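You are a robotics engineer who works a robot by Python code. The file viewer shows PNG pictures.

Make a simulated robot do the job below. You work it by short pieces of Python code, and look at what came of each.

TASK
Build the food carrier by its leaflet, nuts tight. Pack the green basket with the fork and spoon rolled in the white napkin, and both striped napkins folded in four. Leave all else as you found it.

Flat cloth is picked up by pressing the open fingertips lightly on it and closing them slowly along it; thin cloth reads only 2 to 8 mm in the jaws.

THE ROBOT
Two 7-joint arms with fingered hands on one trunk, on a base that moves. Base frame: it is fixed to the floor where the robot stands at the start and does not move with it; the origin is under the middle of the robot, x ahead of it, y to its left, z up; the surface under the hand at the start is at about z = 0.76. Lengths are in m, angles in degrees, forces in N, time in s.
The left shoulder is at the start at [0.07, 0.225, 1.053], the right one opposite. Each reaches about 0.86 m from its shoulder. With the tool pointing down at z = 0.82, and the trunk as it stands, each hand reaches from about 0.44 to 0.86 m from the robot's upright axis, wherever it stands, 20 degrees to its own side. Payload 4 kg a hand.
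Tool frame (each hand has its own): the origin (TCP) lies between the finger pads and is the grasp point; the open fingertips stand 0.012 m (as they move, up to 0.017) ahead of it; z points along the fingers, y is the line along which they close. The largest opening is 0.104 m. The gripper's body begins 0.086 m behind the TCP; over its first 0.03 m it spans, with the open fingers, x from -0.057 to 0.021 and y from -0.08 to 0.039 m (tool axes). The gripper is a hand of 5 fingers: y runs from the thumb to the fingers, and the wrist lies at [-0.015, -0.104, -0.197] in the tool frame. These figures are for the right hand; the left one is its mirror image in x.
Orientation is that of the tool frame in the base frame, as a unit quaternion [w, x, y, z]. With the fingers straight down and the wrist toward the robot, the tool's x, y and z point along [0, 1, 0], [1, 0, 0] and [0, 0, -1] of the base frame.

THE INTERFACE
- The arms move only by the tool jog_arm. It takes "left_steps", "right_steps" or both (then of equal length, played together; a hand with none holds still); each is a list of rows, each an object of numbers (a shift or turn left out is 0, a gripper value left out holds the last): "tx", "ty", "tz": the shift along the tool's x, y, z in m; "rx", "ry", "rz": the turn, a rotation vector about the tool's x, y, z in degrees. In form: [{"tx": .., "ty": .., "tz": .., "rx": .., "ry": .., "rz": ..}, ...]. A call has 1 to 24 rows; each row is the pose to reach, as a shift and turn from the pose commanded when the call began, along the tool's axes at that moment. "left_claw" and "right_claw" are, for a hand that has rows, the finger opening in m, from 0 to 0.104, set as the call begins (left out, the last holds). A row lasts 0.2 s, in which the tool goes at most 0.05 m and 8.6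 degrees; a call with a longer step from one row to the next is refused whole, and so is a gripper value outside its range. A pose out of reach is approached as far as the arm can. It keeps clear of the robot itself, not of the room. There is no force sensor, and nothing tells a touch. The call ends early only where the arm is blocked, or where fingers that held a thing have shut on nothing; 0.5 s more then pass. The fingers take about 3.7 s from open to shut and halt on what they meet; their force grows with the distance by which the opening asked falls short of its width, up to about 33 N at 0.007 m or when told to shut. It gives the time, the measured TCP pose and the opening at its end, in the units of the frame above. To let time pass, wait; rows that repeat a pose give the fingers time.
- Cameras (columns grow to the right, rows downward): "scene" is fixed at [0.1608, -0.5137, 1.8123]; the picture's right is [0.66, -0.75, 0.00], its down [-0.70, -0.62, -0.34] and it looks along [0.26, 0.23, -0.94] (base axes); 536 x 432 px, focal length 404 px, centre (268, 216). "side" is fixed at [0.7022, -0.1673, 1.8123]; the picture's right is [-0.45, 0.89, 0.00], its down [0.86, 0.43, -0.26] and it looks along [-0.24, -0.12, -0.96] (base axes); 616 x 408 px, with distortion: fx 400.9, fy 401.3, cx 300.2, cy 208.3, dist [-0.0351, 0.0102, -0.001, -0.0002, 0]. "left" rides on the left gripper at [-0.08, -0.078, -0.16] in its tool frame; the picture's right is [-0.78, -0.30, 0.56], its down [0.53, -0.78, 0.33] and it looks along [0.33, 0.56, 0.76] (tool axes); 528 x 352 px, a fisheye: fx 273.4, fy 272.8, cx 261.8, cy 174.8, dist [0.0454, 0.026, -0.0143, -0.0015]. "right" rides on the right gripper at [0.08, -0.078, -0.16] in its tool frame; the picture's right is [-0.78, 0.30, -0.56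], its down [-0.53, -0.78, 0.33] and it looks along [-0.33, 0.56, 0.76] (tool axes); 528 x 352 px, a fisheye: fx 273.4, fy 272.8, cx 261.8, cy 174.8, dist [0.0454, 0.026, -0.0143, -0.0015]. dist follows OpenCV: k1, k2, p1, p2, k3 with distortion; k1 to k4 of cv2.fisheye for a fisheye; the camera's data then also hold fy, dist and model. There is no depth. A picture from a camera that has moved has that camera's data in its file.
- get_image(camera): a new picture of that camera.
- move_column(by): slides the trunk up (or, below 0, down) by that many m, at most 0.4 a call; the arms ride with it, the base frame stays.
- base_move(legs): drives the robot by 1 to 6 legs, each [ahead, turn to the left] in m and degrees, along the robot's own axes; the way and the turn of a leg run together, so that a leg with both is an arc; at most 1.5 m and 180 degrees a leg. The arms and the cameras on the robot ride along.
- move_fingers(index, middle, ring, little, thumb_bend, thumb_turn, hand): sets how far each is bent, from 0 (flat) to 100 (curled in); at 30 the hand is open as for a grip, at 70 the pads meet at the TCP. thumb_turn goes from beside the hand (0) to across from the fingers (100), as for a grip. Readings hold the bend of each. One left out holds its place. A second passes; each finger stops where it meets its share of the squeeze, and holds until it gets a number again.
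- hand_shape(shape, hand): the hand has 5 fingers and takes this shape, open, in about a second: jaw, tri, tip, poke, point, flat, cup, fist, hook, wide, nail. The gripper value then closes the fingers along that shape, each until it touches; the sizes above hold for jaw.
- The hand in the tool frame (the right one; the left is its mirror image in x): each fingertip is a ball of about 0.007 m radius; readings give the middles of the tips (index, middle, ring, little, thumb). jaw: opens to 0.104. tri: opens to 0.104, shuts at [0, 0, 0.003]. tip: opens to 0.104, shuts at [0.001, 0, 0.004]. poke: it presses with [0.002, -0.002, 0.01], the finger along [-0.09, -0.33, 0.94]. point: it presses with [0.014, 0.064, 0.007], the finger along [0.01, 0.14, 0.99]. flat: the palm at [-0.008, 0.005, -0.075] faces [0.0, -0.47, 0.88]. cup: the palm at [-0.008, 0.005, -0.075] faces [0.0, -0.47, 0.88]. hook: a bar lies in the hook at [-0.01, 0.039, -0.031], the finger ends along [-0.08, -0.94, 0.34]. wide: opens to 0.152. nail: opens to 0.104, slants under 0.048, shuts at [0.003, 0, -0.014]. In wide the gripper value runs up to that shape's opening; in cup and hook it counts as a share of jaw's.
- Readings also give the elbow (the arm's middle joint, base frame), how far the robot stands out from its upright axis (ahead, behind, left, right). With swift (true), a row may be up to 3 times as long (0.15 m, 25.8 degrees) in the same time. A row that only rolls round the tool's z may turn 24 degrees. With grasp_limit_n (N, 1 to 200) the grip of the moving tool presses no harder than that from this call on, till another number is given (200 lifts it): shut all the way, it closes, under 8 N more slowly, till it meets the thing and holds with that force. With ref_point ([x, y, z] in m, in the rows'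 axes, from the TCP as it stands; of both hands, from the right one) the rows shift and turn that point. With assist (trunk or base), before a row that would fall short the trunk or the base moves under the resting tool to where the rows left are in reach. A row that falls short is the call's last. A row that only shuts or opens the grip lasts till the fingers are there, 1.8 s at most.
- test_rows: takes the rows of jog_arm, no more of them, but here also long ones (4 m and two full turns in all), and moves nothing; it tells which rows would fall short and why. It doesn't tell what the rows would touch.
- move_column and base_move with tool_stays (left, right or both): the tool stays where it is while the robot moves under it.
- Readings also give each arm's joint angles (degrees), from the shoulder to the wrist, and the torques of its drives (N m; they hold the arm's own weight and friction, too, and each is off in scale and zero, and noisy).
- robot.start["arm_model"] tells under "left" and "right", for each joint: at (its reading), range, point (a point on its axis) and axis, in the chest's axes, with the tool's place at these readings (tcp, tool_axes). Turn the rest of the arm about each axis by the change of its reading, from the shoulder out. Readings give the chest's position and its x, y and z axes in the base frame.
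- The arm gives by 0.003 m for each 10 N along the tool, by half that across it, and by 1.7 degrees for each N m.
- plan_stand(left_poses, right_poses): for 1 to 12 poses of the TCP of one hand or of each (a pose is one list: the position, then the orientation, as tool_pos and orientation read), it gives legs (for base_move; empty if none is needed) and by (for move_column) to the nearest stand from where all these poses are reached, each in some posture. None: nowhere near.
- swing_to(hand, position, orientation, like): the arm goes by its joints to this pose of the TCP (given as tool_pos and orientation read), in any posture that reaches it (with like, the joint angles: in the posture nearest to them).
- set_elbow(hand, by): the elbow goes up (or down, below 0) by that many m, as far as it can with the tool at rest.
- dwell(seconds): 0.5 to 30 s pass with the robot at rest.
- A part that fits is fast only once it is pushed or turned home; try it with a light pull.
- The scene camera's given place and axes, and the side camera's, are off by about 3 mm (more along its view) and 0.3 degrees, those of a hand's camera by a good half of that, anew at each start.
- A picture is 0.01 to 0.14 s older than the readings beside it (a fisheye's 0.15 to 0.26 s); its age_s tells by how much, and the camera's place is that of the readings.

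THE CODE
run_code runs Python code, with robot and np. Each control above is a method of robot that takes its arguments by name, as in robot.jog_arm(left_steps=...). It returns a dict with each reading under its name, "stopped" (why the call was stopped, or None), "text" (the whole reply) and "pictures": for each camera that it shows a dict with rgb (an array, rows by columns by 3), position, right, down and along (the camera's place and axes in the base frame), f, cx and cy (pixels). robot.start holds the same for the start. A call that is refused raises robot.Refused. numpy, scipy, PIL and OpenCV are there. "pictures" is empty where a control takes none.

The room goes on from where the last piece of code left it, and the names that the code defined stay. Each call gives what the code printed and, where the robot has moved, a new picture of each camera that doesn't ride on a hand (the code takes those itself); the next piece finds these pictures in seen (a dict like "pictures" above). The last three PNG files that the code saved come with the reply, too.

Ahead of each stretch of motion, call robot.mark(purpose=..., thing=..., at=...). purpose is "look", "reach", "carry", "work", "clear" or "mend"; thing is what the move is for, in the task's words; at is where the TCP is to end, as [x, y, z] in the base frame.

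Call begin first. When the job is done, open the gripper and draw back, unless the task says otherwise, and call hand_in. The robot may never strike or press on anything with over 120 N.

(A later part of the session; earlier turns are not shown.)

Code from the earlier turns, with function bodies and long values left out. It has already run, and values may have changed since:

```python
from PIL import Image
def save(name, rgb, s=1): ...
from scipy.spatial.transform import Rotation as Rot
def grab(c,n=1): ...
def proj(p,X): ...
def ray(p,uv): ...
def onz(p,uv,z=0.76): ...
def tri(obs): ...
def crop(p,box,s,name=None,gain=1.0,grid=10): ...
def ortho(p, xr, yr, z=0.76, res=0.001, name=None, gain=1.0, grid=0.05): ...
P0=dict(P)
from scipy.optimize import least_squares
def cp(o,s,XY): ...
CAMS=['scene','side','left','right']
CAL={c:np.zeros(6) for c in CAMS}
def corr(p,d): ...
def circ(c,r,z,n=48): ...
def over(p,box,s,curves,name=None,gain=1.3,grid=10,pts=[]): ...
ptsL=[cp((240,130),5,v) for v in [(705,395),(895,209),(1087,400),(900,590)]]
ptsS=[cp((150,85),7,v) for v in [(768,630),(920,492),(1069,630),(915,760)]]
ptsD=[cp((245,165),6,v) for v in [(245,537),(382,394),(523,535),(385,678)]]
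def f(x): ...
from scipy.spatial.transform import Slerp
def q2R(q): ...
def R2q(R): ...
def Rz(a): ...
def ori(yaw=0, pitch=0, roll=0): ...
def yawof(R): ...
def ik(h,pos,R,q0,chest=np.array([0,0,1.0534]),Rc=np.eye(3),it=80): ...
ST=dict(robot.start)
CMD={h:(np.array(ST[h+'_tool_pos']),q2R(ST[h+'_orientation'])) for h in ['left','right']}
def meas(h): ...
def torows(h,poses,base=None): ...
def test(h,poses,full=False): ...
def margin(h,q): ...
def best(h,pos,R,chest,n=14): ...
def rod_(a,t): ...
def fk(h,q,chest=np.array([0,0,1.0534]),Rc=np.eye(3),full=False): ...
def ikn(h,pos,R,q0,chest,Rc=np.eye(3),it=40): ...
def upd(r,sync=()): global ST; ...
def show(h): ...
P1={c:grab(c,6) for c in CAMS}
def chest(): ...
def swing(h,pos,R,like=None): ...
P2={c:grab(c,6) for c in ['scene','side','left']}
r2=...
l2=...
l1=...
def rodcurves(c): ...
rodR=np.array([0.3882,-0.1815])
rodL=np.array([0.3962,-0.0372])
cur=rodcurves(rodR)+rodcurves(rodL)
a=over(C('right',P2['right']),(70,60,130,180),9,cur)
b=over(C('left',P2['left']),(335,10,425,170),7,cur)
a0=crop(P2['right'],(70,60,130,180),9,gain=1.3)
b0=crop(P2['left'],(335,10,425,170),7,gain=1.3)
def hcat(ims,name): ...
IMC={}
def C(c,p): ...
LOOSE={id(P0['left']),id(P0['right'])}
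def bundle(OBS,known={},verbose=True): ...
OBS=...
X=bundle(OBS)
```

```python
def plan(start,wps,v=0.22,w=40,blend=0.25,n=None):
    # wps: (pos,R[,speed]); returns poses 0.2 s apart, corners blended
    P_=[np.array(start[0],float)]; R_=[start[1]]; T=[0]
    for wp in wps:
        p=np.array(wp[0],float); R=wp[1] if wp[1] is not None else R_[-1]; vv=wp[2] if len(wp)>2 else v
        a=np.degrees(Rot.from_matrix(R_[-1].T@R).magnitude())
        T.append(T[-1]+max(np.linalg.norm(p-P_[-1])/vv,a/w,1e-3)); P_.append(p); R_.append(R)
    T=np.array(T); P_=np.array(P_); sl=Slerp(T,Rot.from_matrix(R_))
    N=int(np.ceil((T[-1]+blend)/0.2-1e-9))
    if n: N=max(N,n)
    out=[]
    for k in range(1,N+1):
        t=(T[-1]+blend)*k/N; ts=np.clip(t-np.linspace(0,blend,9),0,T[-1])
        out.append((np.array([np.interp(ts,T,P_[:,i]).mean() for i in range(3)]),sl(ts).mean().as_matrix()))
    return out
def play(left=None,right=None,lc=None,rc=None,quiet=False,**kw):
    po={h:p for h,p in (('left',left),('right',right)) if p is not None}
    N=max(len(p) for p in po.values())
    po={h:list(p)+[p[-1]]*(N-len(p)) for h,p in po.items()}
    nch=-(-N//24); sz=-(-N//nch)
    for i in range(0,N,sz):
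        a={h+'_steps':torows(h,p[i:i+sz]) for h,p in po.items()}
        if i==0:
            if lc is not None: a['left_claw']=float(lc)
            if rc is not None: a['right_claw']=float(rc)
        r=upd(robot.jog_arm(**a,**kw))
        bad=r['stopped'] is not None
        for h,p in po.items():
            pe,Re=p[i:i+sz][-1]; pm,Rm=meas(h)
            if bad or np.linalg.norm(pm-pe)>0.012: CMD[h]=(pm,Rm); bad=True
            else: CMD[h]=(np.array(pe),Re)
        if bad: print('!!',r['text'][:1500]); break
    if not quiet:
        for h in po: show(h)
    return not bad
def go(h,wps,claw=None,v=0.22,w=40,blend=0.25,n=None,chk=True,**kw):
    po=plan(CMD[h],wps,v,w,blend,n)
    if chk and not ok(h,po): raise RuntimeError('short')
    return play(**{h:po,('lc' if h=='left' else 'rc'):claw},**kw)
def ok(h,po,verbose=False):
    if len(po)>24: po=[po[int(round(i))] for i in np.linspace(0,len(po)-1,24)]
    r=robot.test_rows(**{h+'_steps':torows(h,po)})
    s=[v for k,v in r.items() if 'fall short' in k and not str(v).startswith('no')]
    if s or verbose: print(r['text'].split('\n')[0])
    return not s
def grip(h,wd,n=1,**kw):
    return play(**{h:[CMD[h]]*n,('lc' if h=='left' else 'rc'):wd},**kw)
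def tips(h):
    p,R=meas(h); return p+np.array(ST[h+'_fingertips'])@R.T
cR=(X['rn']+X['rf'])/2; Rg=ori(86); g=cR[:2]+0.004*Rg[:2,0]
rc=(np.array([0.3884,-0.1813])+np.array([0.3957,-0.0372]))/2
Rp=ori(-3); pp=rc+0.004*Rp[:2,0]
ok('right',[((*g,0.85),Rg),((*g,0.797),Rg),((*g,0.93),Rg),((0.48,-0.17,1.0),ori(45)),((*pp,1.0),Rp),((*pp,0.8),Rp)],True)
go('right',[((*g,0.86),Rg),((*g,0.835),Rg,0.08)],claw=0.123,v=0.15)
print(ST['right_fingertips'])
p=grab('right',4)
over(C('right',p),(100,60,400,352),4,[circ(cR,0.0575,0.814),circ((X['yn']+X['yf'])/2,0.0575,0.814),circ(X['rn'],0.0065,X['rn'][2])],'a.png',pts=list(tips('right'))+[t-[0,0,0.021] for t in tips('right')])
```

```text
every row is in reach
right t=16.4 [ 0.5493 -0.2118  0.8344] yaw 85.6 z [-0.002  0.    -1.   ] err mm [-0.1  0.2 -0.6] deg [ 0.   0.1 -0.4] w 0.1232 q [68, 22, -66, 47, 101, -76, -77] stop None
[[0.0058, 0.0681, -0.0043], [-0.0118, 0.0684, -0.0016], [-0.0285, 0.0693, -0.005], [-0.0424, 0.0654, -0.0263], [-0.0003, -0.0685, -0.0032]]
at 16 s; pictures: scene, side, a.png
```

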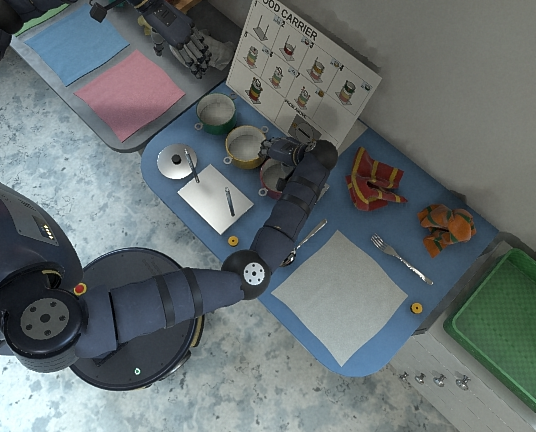

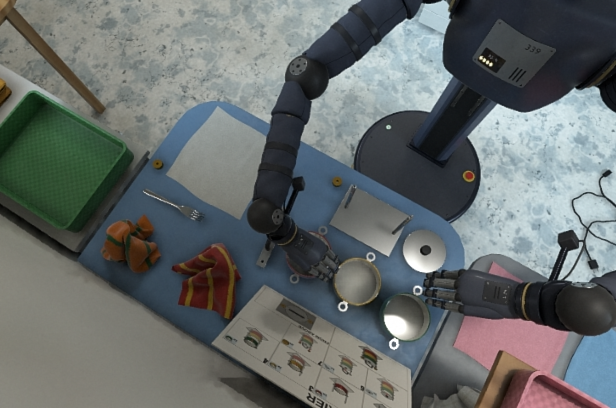

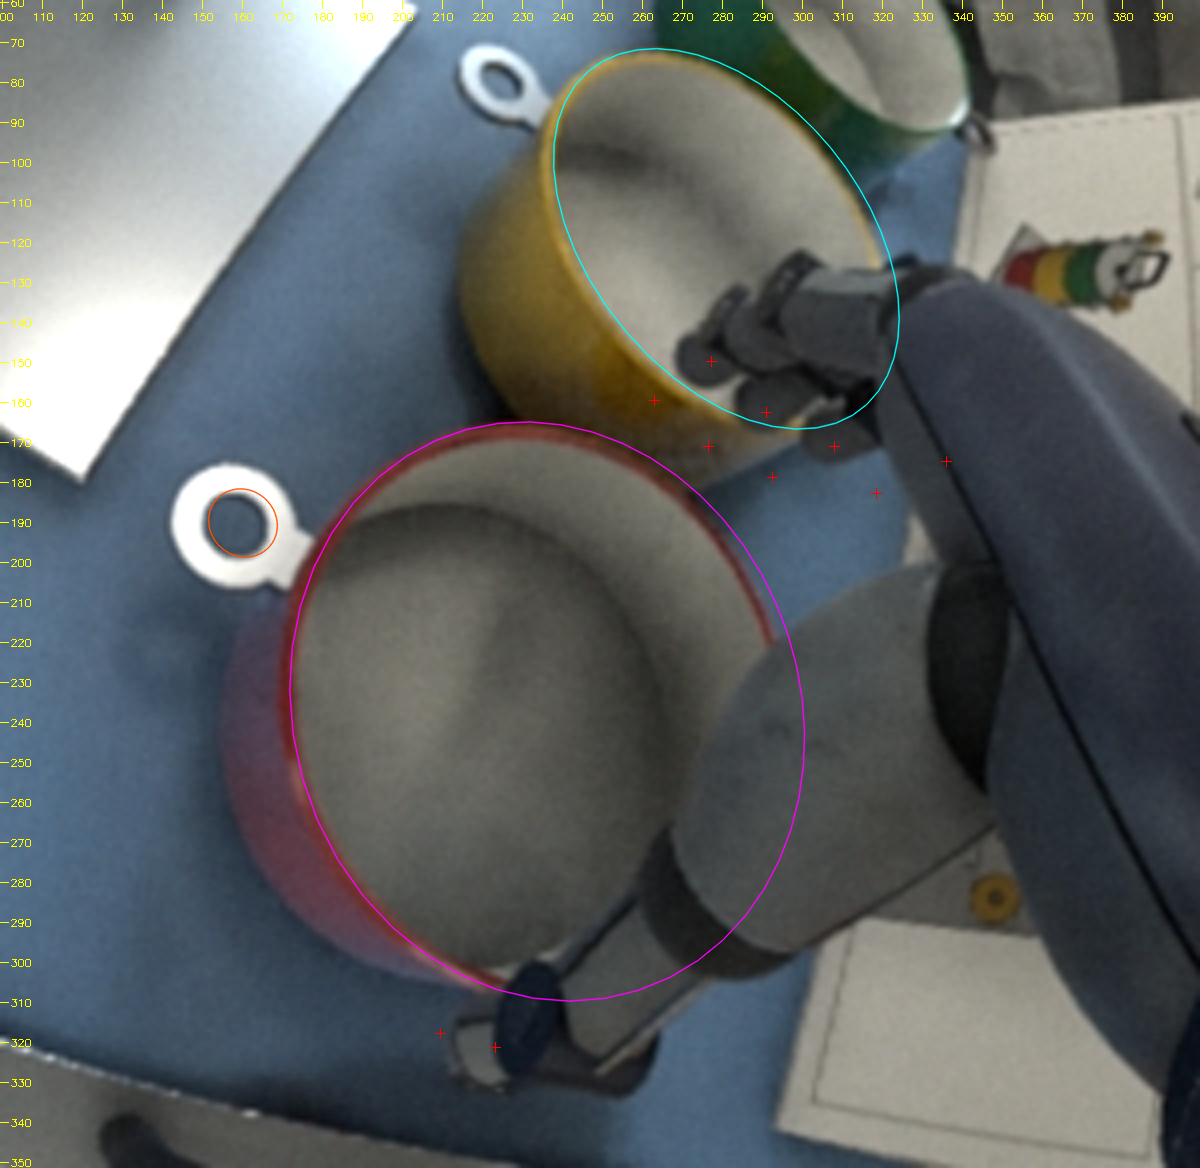

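```python
P3=p
OBS+=[('right',P3,'rn',cp((100,60),4,(234,525))),('right',P3,'yn',cp((100,60),4,(497,83))),('right',P3,'pFR',cp((100,60),4,(84,482))),('right',P3,'pFL',cp((100,60),4,(419,5)),0.6),('right',P3,'leaf',cp((100,60),4,(777,1131)),0.6)]
X=bundle(OBS,verbose=False); print({k:np.round(X[k],4).tolist() for k in ['rn','rf','yn','yf','rRt','rLt','rRb','rLb','pFR','nut1','hn','hf','wFL']}, CAL['right'])
ptsR=[cp((100,60),4,v) for v in [(281,690),(330,540),(520,425),(680,483),(778,640),(400,935)]]
def f(x):
    r=[]
    for q,pts in [(C('left',P0['left']),ptsL),(C('scene',P0['scene']),ptsS),(C('side',P0['side']),ptsD),(C('right',P3),ptsR)]:
        for uv in pts: r.append(np.linalg.norm(onz(q,uv,x[2])[:2]-x[:2])-x[3])
    return np.array(r)*1000
s=least_squares(f,[.555,-.213,.81,.06]); print(s.x,np.round(s.fun,1))
g=s.x[:2]+0.004*Rg[:2,0]
go('right',[((*g,0.792),Rg)],v=0.07)
grip('right',0.09,2,grasp_limit_n=14)
print(ST['right_fingertips'],ST['right_bend'])
p=grab('right',4)
crop(p,(100,60,400,352),4,'a.png',gain=1.3)
```

```text
{'rn': [0.4816, -0.2079, 0.8031], 'rf': [0.625, -0.2177, 0.8025], 'yn': [0.4889, -0.0693, 0.8021], 'yf': [0.6325, -0.0808, 0.8025], 'rRt': [0.388, -0.1817, 0.95], 'rLt': [0.3953, -0.0374, 0.9486], 'rRb': [0.3876, -0.1813, 0.7673], 'rLb': [0.3948, -0.0369, 0.7675], 'pFR': [0.4507, -0.2012, 0.7651], 'nut1': [0.3323, -0.2335, 0.7717], 'hn': [0.4752, -0.3232, 0.7651], 'hf': [0.6187, -0.3152, 0.7656], 'wFL': [0.5464, -0.4235, 0.7596]} [ 0.0014  0.0006  0.     -0.0004  0.0017 -0.0003]
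[ 0.5536 -0.2121  0.8103  0.0584] [-0.6 -0.2  0.7  0.8  1.3 -0.7 -0.   0.3  0.2  1.7 -0.3  1.4 -0.6 -2.2 -0.7  0.7 -0.5 -1.3]
right t=17.7 [ 0.5502 -0.2116  0.7922] yaw 85.6 z [-0.002  0.    -1.   ] err mm [0.6 0.2 0.2] deg [ 0.   0.1 -0.4] w 0.1232 q [65, 19, -66, 41, 100, -74, -83] stop None
right t=18.7 [ 0.5498 -0.2122  0.7942] yaw 86.1 z [ 0.004 -0.004 -1.   ] err mm [ 0.2 -0.4  2.2] deg [-0.2 -0.2  0.1] w 0.1123 q [65, 19, -66, 41, 100, -74, -83] stop None
[[0.0055, 0.0656, -0.0018], [-0.0112, 0.0629, 0.0021], [-0.0274, 0.0582, 0.0009], [-0.0435, 0.0551, -0.0177], [-0.0003, -0.0657, -0.0013]] [26.0, 28.0, 31.0, 32.0, 38.0, 97.0]
at 19 s; pictures: scene, side, a.png
```

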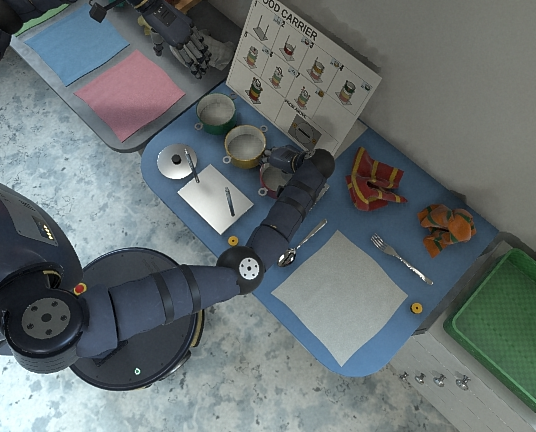

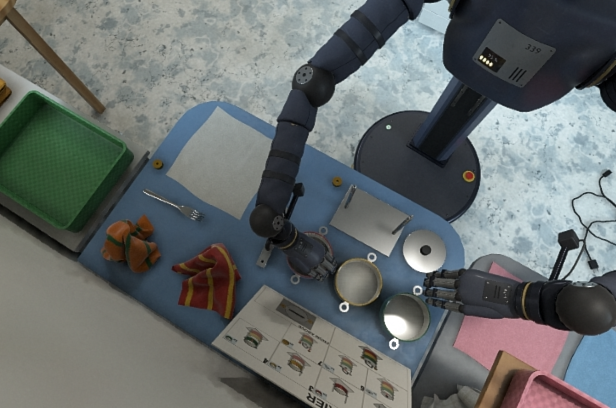

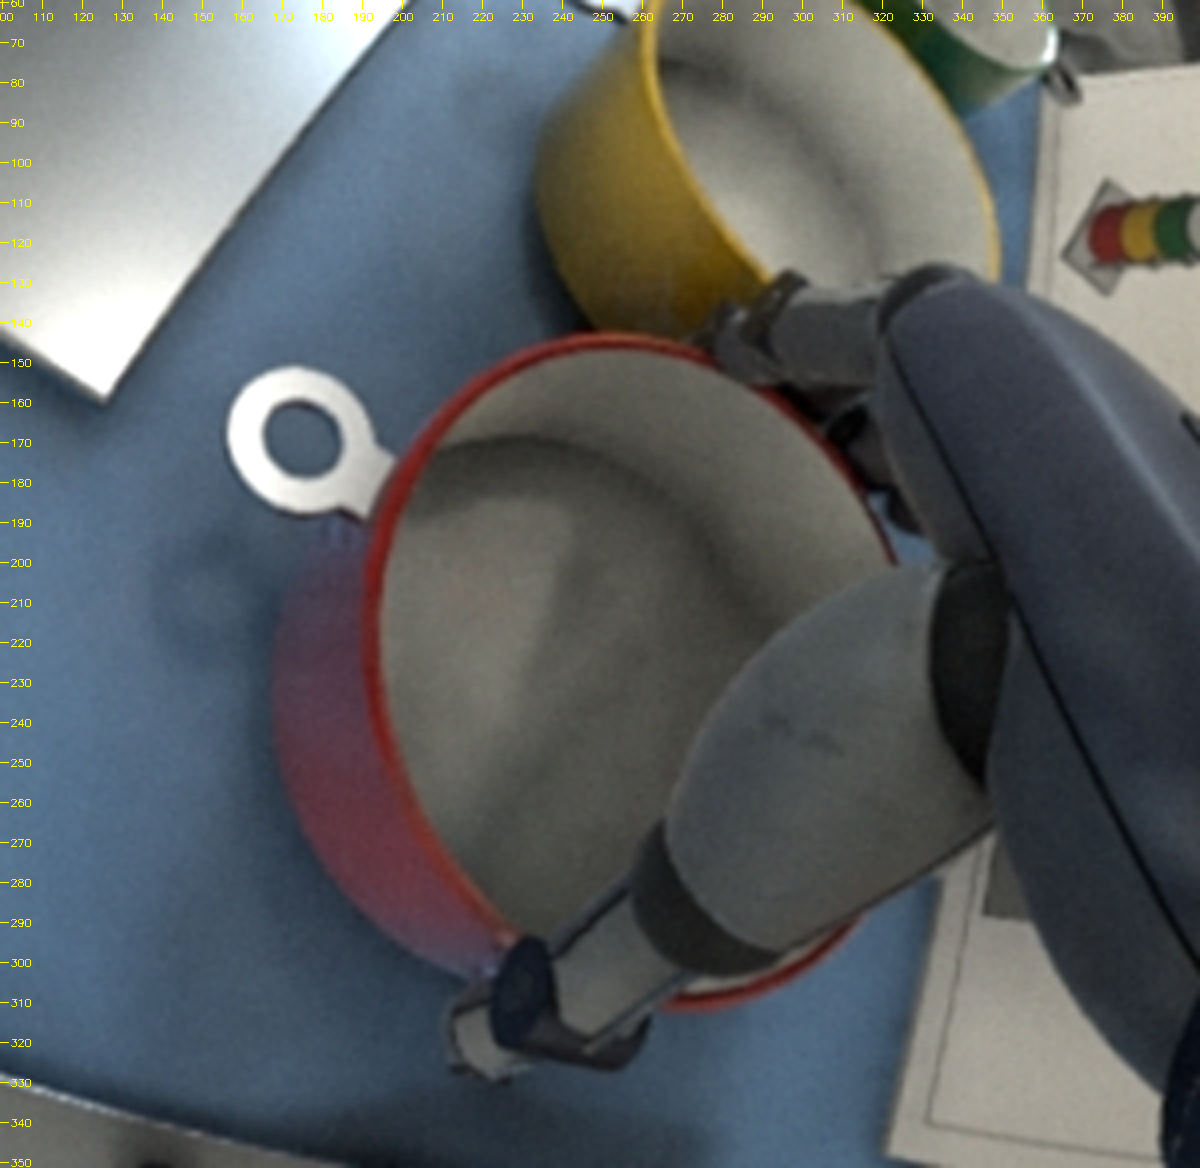

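```python
robot.mark(purpose='carry',thing='red tin of the food carrier',at=[0.392,-0.105,0.80])
p4=p
go('right',[((*g,0.86),Rg)],v=0.1)
print(ST['right_fingertips'],ST['right_bend'])
p=grab('right',4)
crop(p,(100,60,400,352),4,'a.png',gain=1.3)
```

```text
right t=20.2 [ 0.5499 -0.2113  0.8602] yaw 86.2 z [-0.    -0.002 -1.   ] err mm [0.3 0.5 0.2] deg [-0.1  0.   0.2] w 0.111 q [69, 22, -64, 50, 100, -79, -75] stop None
[[0.0071, 0.0642, 0.0003], [-0.0112, 0.0629, 0.0021], [-0.0274, 0.0582, 0.0009], [-0.0435, 0.0551, -0.0177], [-0.0007, -0.0642, 0.0002]] [27.0, 28.0, 31.0, 32.0, 37.0, 97.0]
at 20 s; pictures: scene, side, a.png
```

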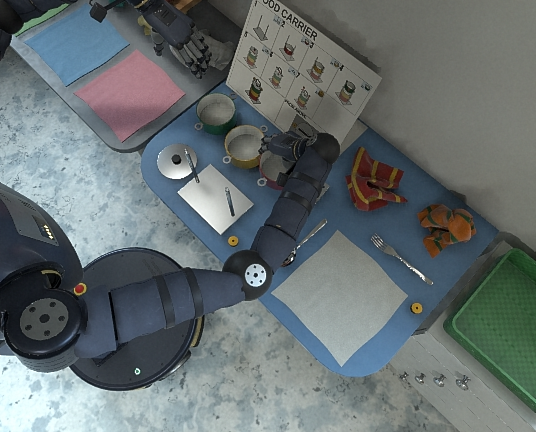

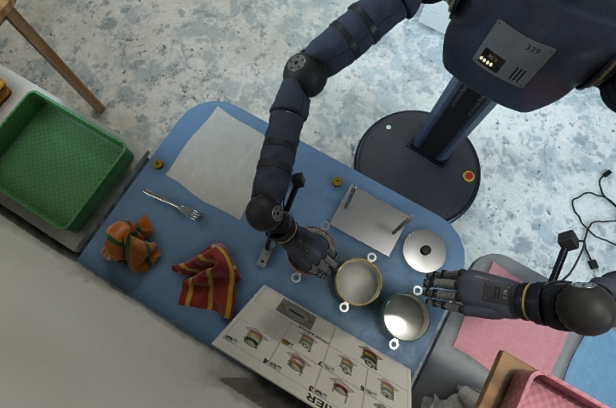

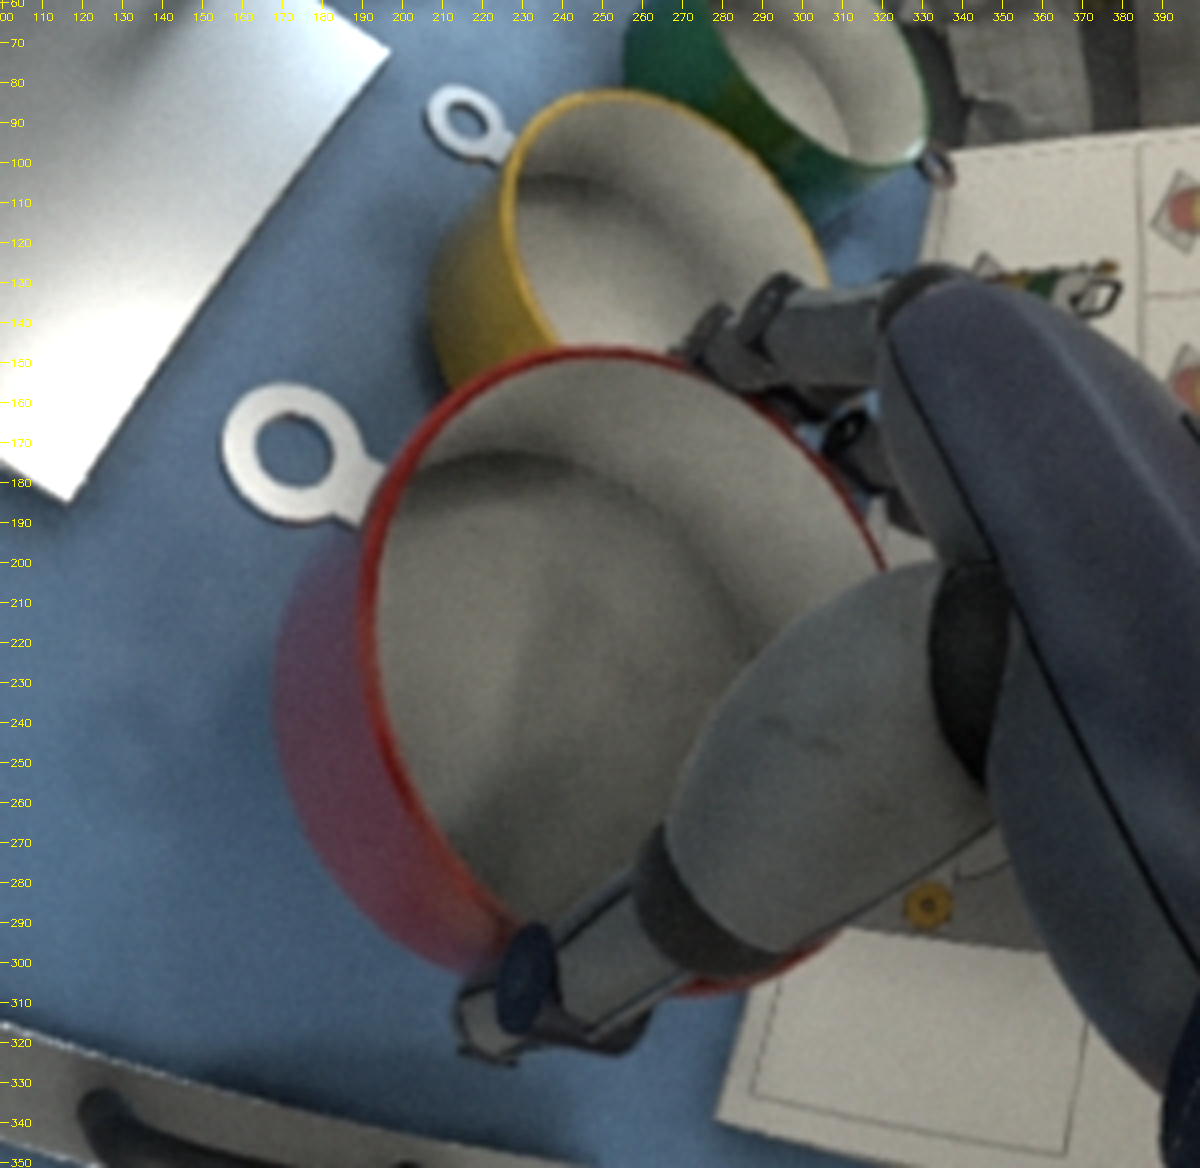

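```python
rodR=np.array([0.3880,-0.1816]); rodL=np.array([0.3951,-0.0372]); rc=(rodR+rodL)/2
ryaw=np.degrees(np.arctan2(*(rodL-rodR)[::-1]))-90; print(ryaw)
Rp=ori(ryaw); pp=rc+0.0035*Rp[:2,0]
go('right',[((0.54,-0.205,0.97),ori(66)),((0.47,-0.15,1.012),ori(25)),((*pp,1.012),Rp),((*pp,0.96),Rp,0.1)],v=0.2)
print(ST['right_fingertips'])
G={c:grab(c,4) for c in CAMS}
def box(p,Xw,hw,hh=None):
    hh=hh or hw; u,v=proj(p,Xw)[0]; H,W=p['rgb'].shape[:2]
    x0=int(np.clip(round(u)-hw,0,W-2*hw)); y0=int(np.clip(round(v)-hh,0,H-2*hh)); return (x0,y0,x0+2*hw,y0+2*hh)
def views(G,specs,name,gain=1.3):
    ims=[]; B=[]
    for sp in specs:
        c,Xw,hw,s=sp[:4]; q=C(c,G[c]); b=box(q,Xw,hw); B.append((c,b,s,sum(i.shape[1]+4 for i in ims)))
        ims.append(over(q,b,s,sp[4] if len(sp)>4 else [],gain=gain,pts=sp[5] if len(sp)>5 else []))
    hcat(ims,name); VB[name]=(B,G); print(name,B)
VB={}
def pk(name,x,y):
    B,G=VB[name]
    for c,b,s,off in B[::-1]:
        if x>=off: return (C(c,G[c]),cp(b[:2],s,(x-off,y)))
tl=np.array([*rodL,0.949]); tr=np.array([*rodR,0.949])
views(G,[('right',tl,50,6),('left',(tl+tr)/2,60,6)],'a.png')
views(G,[('scene',(tl+tr)/2,45,7),('side',(tl+tr)/2,45,7)],'b.png')
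```

```text
-2.8149077858396936
right t=23.9 [ 0.3923 -0.1061  0.9598] yaw -2.6 z [-0.006  0.003 -1.   ] err mm [ 0.6 -0.2 -0.2] deg [0.2 0.3 0.2] w 0.1092 q [77, 31, -80, 125, 46, -96, 82] stop None
[[0.0065, 0.0636, -0.0002], [-0.0112, 0.0625, 0.0037], [-0.0274, 0.0582, 0.0009], [-0.0435, 0.0551, -0.0177], [-0.0017, -0.0648, -0.001]]
a.png [('right', (116, 127, 216, 227), 6, 0), ('left', (310, 0, 430, 120), 6, 604)]
b.png [('scene', (160, 123, 250, 213), 7, 0), ('side', (338, 155, 428, 245), 7, 634)]
at 24 s; pictures: scene, side, a.png, b.png
```

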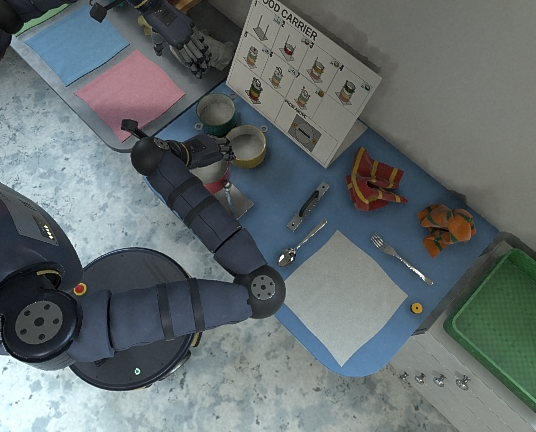

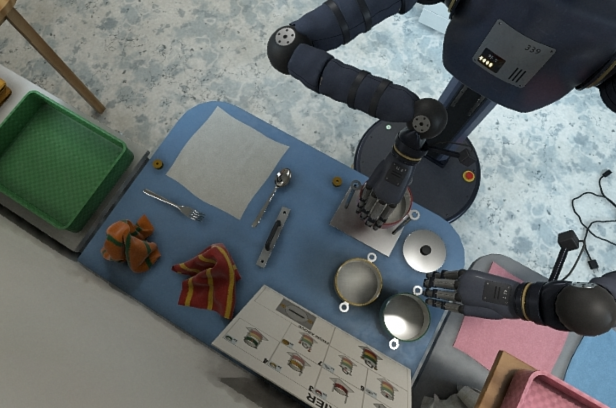

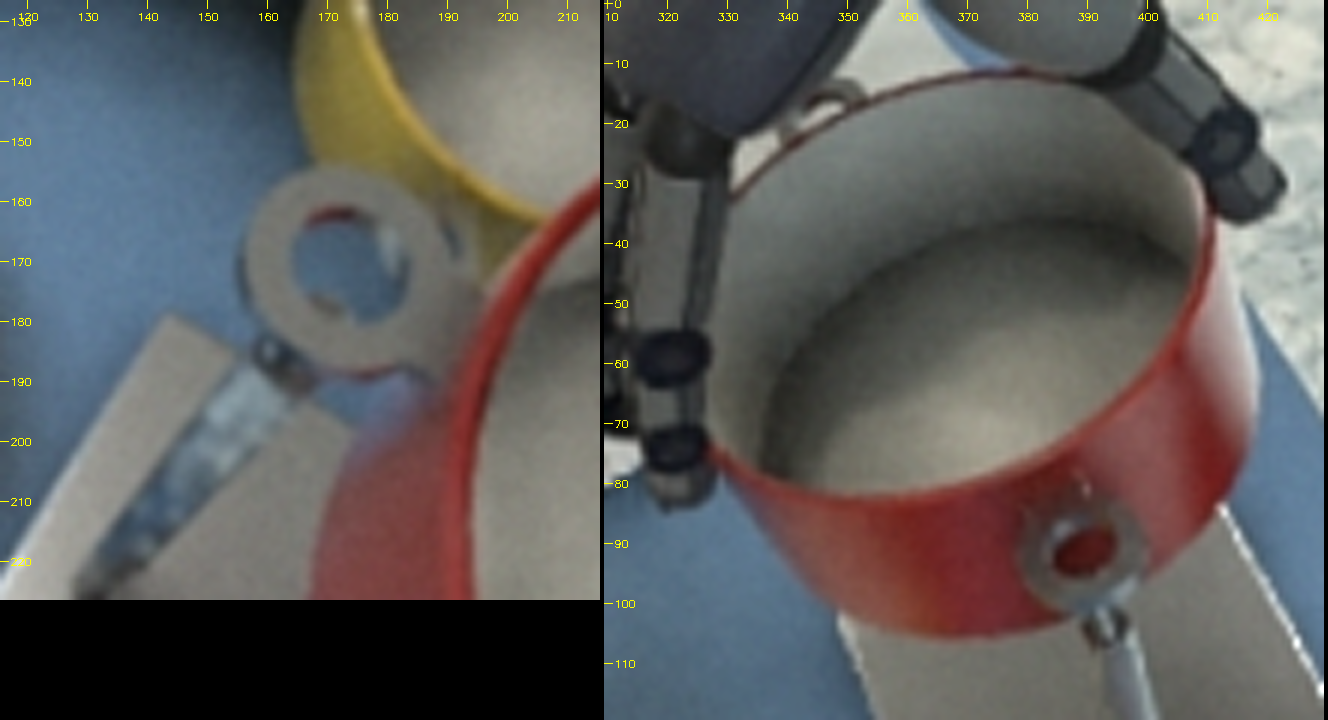

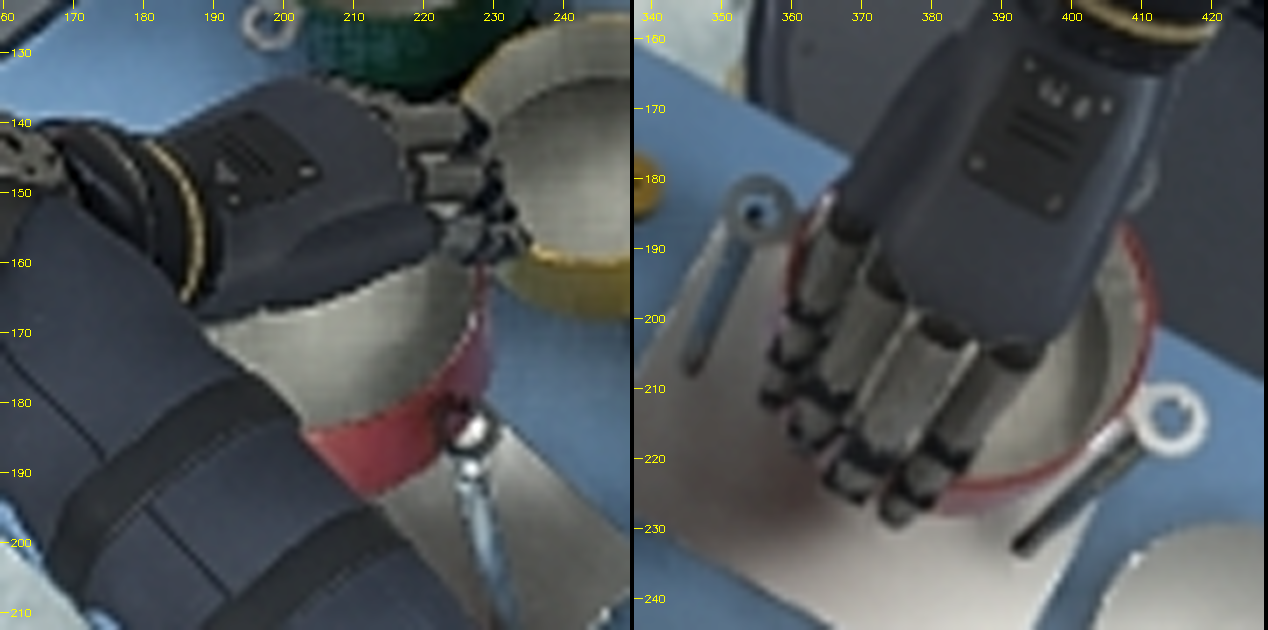

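```python
eL=tri([pk('a.png',351,266),pk('a.png',1085,548),pk('b.png',1170,419)]); eR=tri([pk('b.png',466,424),pk('b.png',760,208)])
tL=tri([pk('a.png',312,315),pk('a.png',1093,590)])
print(eL,eR,tL)
print('rod L shoulder',tri([pk('a.png',275,365),pk('a.png',1107,628)]))
print(proj(C('right',G['right']),[[*rodL,0.949],[*rodL,0.935],[*rodL,0.767]]), [pk('a.png',312,315)[1],pk('a.png',275,365)[1],pk('a.png',92,586)[1]])
print(proj(C('left',G['left']),eR[0]),pk('a.png',825,112)[1])
```

```text
(array([ 0.3953, -0.0372,  0.9641]), [2.54, 0.23, 0.75]) (array([ 0.3908, -0.18  ,  0.9658]), [0.1, 0.1]) (array([ 0.3954, -0.0392,  0.948 ]), [0.63, 0.39])
rod L shoulder (array([ 0.3944, -0.0398,  0.933 ]), [1.5, 0.95])
[[165.7485 177.1434]
 [160.7469 183.3799]
 [129.6046 223.4877]] [(167.5, 179.0), (161.33333333333334, 187.33333333333334), (130.83333333333334, 224.16666666666669)]
[[345.785   18.1993]] (346.3333333333333, 18.166666666666668)
at 24 s; pictures: none, as the robot has not moved
```

```python
def adj(pose,pivot,dyaw,shift=(0,0,0)):
    p,R=pose; pv=np.array([pivot[0],pivot[1],p[2]]); return pv+Rz(dyaw)@(p-pv)+np.array(shift),Rz(dyaw)@R
p1,R1=adj(CMD['right'],rodL,-1.1,(0,-0.0006,0))
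go('right',[(p1-[0,0,0.004],R1,0.02),((p1[0],p1[1],0.915),R1,0.04)])
print(ST['right_fingertips'])
G={c:grab(c,3) for c in CAMS}
views(G,[('right',tl-[0,0,0.02],50,6),('left',(tl+tr)/2-[0,0,0.02],60,5)],'a.png')
views(G,[('scene',(tl+tr)/2-[0,0,0.02],45,7),('side',(tl+tr)/2-[0,0,0.02],45,7)],'b.png')
```

```text
right t=25.8 [ 0.3907 -0.1072  0.9144] yaw -3.6 z [ 0.001 -0.004 -1.   ] err mm [ 0.3 -0.8 -0.6] deg [-0.2 -0.1  0.4] w 0.1087 q [72, 31, -84, 125, 39, -93, 84] stop None
[[0.0065, 0.0636, -0.0002], [-0.0124, 0.0624, 0.003], [-0.0274, 0.0582, 0.0009], [-0.0435, 0.0551, -0.0177], [0.0005, -0.0649, -0.0013]]
a.png [('right', (126, 112, 226, 212), 6, 0), ('left', (314, 7, 434, 127), 5, 604)]
b.png [('scene', (162, 127, 252, 217), 7, 0), ('side', (336, 158, 426, 248), 7, 634)]
at 26 s; pictures: scene, side, a.png, b.png
```

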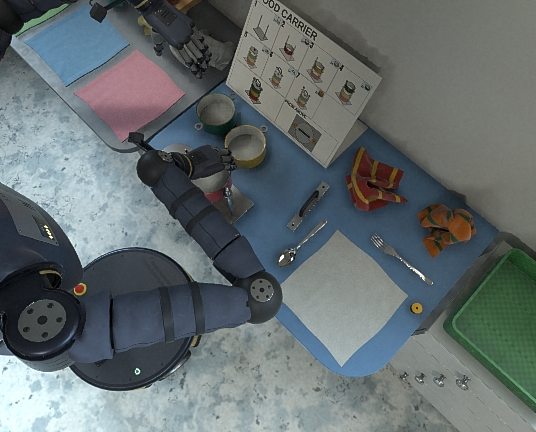

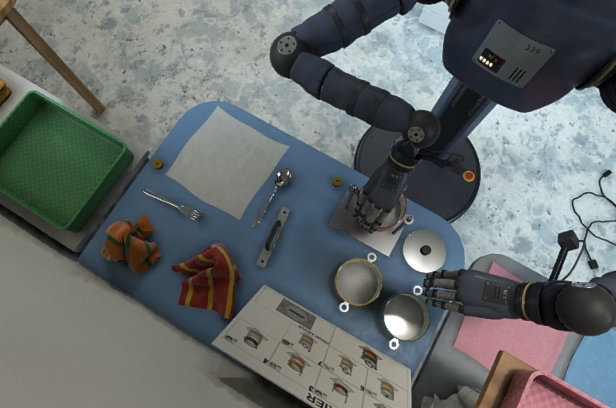

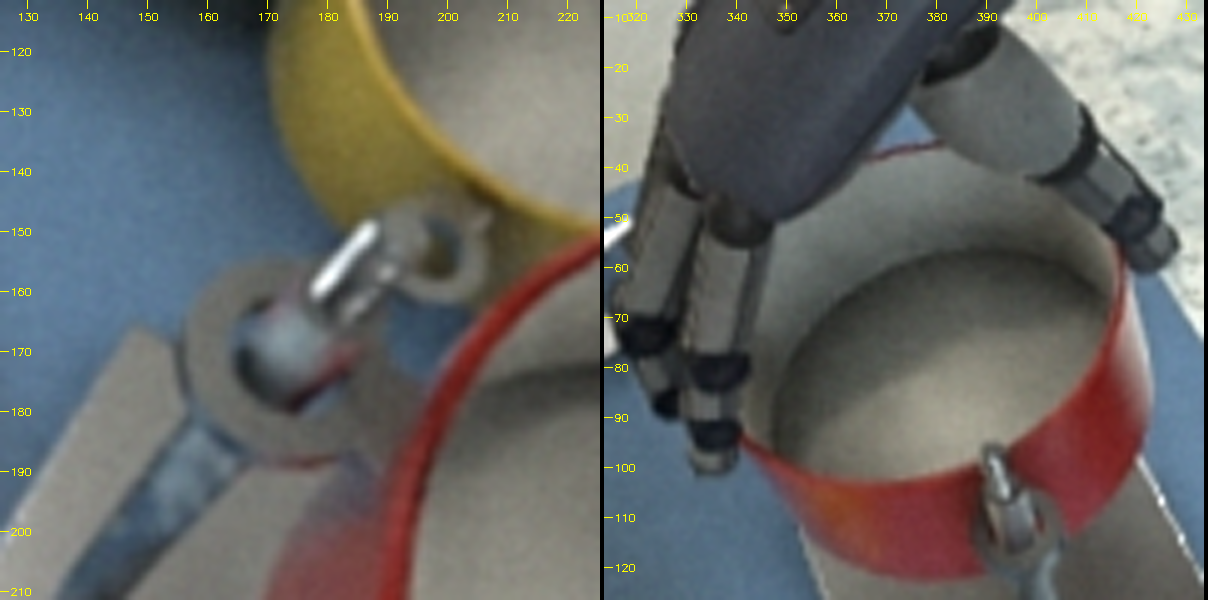

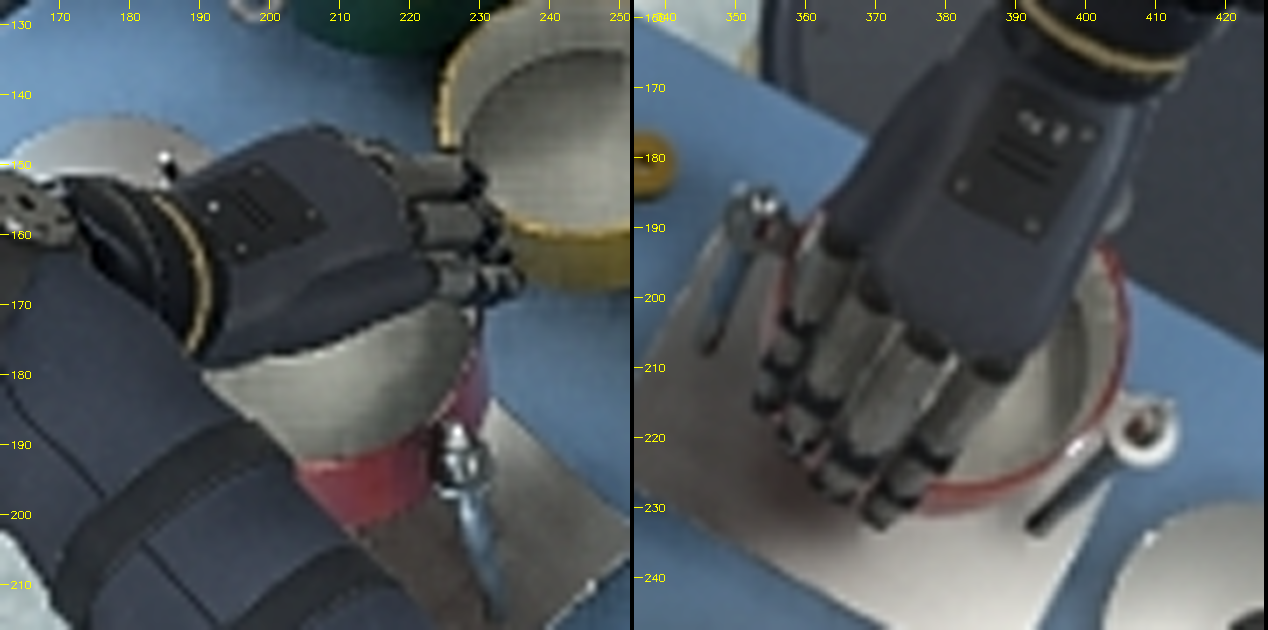

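```python
go('right',[((p1[0],p1[1],0.815),R1,0.09),((p1[0],p1[1],0.8015),R1,0.025)])
print(ST['right_fingertips'])
G={c:grab(c,3) for c in CAMS}
views(G,[('right',np.array([*rodL,0.8]),80,4),('left',np.array([*rc,0.83]),80,4)],'a.png')
```

```text
right t=28.3 [ 0.3915 -0.1058  0.8066] yaw -3.7 z [ 0.021 -0.005 -1.   ] err mm [1.1 0.6 5.1] deg [-0.3 -1.2  0.2] w 0.1089 q [62, 31, -94, 117, 22, -83, 88] stop None
[[0.0068, 0.0647, 0.0006], [-0.011, 0.0616, 0.0029], [-0.0285, 0.0581, 0.0018], [-0.0435, 0.0551, -0.0177], [0.0002, -0.0668, -0.0007]]
a.png [('right', (88, 96, 248, 256), 4, 0), ('left', (308, 27, 468, 187), 4, 644)]
at 28 s; pictures: scene, side, a.png
```

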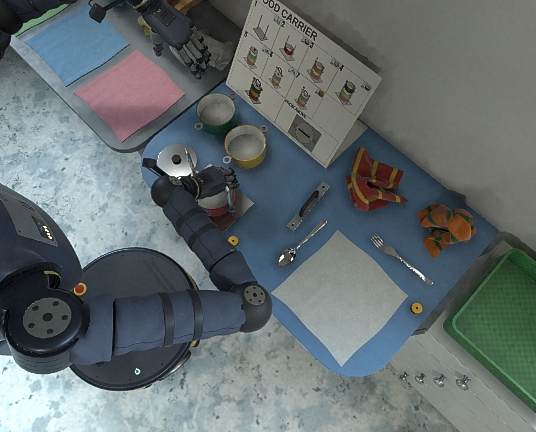

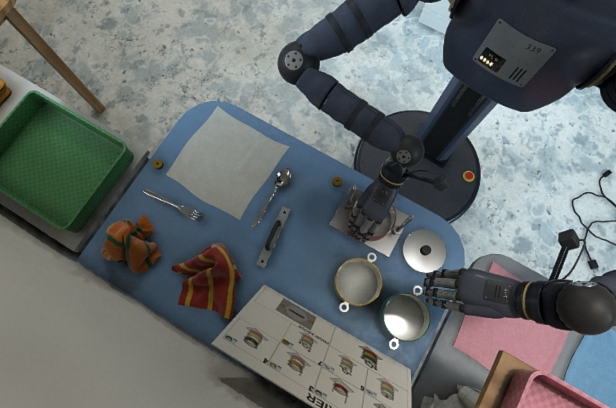

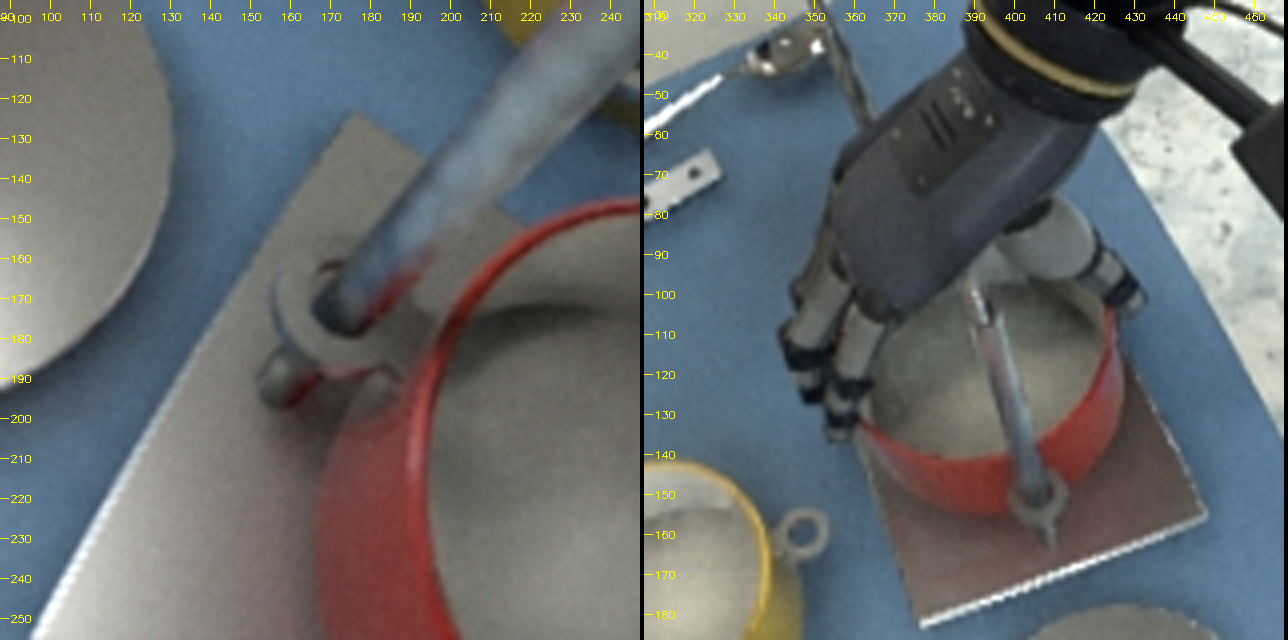

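```python
robot.mark(purpose='clear',thing='red tin of the food carrier',at=[0.535,-0.30,1.0])
pr=CMD['right'][0]
play(right=[(pr+[0,0,0.003],R1)],rc=0.13)
go('right',[((pr[0],pr[1],0.99),R1,0.2),((0.47,-0.2,1.02),ori(40)),((0.535,-0.30,1.0),ori(87))],v=0.22)
robot.mark(purpose='reach',thing='yellow tin of the food carrier',at=[0.557,-0.075,0.795])
upd(robot.hand_shape(shape='wide',hand='left'))
G={c:grab(c,4) for c in CAMS}
cY=(X['yn']+X['yf'])/2
views(G,[('left',cY,80,4,[circ(cY,0.0575,0.811),circ(X['yn'],0.0065,0.8025),circ(X['yf'],0.0065,0.8025)]),('right',np.array([*rc,0.85]),90,4,rodcurves(rodR)+rodcurves(rodL))],'a.png')
```

```text
right t=29.0 [ 0.3908 -0.1065  0.804 ] yaw -3.7 z [ 0.005 -0.006 -1.   ] err mm [ 0.4 -0.1 -0.5] deg [-0.3 -0.3  0.2] w 0.117 q [62, 31, -94, 117, 23, -83, 88] stop None
right t=33.3 [ 0.5351 -0.2999  0.9996] yaw 87.0 z [-0.002  0.002 -1.   ] err mm [ 0.1  0.1 -0.4] deg [0.1 0.1 0. ] w 0.1313 q [82, 32, -64, 51, 107, -93, -74] stop None
a.png [('left', (229, 93, 389, 253), 4, 0), ('right', (63, 0, 243, 180), 4, 644)]
at 34 s; pictures: scene, side, a.png
```

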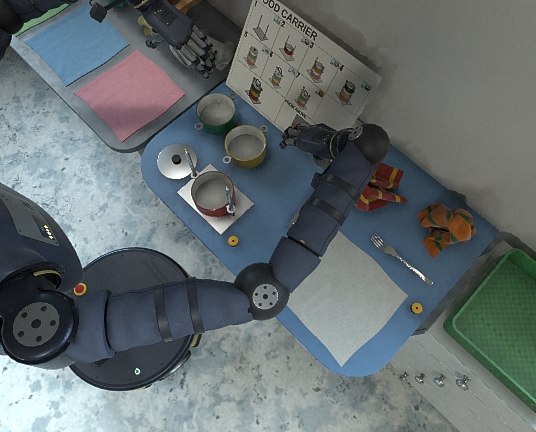

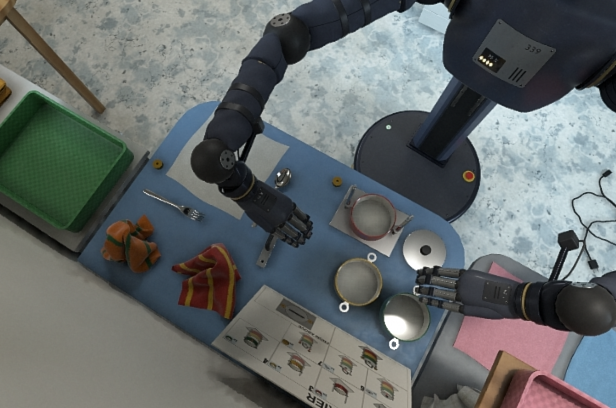

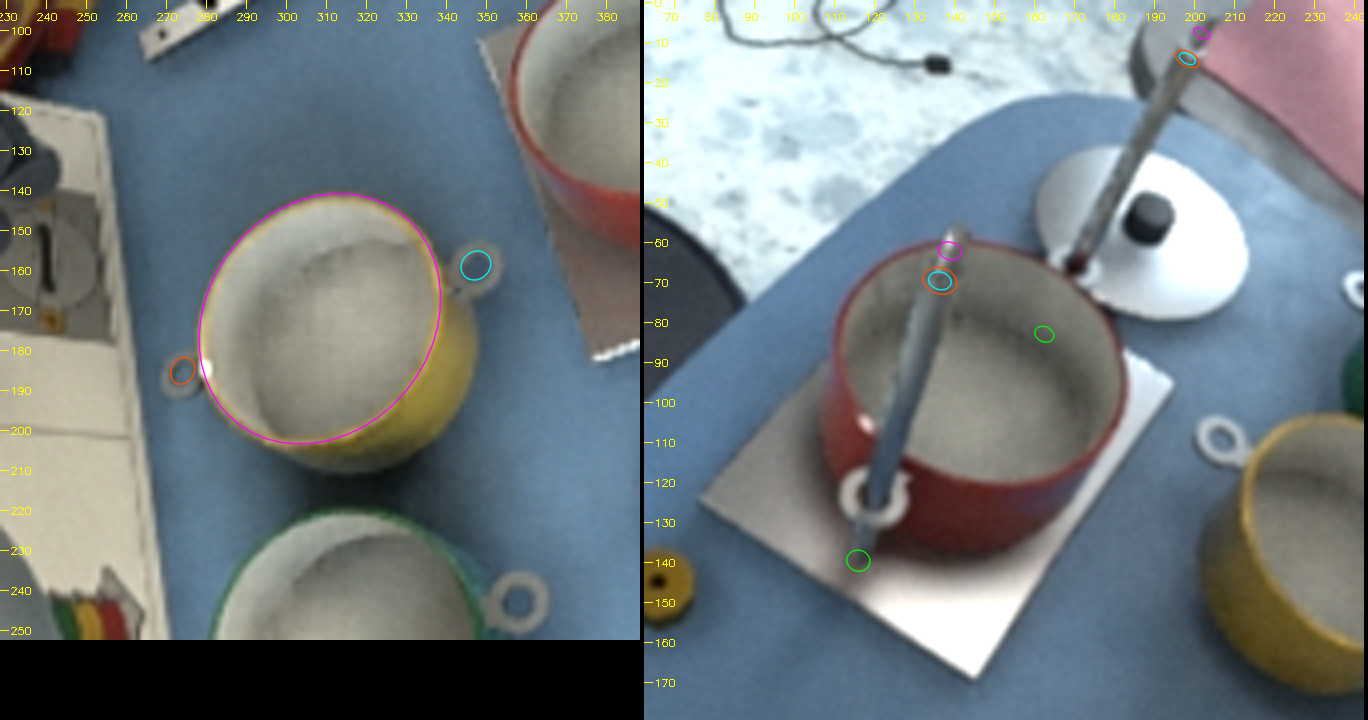

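```python
P5=G
Rg=ori(-94.6); g=cY[:2]-0.004*Rg[:2,0]
Rp=ori(ryaw); ppL=rc-0.0035*Rp[:2,0]
ok('left',[((*g,0.86),Rg),((*g,0.791),Rg),((0.55,-0.075,0.95),ori(-75)),((0.47,-0.09,1.015),ori(-35)),((*ppL,1.015),Rp),((*ppL,0.85),Rp)],True)
go('left',[((*g,0.87),Rg),((*g,0.83),Rg,0.15),((*g,0.791),Rg,0.07)],claw=0.123)
grip('left',0.09,2,grasp_limit_n=12)
print(ST['left_fingertips'])
robot.mark(purpose='carry',thing='yellow tin of the food carrier',at=[0.392,-0.113,0.853])
go('left',[((*g,0.86),Rg)],v=0.1)
print(ST['left_fingertips'])
p=grab('left',3)
crop(p,(128,60,428,352),3,'a.png',gain=1.3)
```

```text
every row is in reach
left t=36.8 [ 0.5569 -0.0753  0.7909] yaw -94.7 z [-0.002 -0.002 -1.   ] err mm [ 0.2 -0.6 -0.1] deg [-0.1  0.1 -0.1] w 0.1201 q [65, 11, -72, 48, 96, -62, -63] stop None
left t=38.0 [ 0.5574 -0.0738  0.7931] yaw -94.7 z [ 0.     0.004 -1.   ] err mm [0.7 0.9 2.1] deg [ 0.2 -0.  -0.1] w 0.1136 q [65, 12, -72, 48, 96, -62, -62] stop None
[[-0.0077, 0.0671, -0.0001], [0.0113, 0.061, 0.0017], [0.0278, 0.0585, -0.0003], [0.0427, 0.0557, -0.0192], [-0.0004, -0.063, -0.0009]]
left t=39.5 [ 0.5566 -0.075   0.86  ] yaw -94.7 z [-0.002 -0.002 -1.   ] err mm [-0.1 -0.3  0. ] deg [-0.1  0.1 -0.1] w 0.1123 q [69, 15, -70, 56, 95, -67, -55] stop None
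[[-0.0072, 0.0661, -0.0014], [0.0107, 0.0632, 0.0033], [0.0278, 0.0585, -0.0003], [0.0427, 0.0557, -0.0192], [-0.001, -0.0632, -0.0013]]
at 39 s; pictures: scene, side, a.png
```

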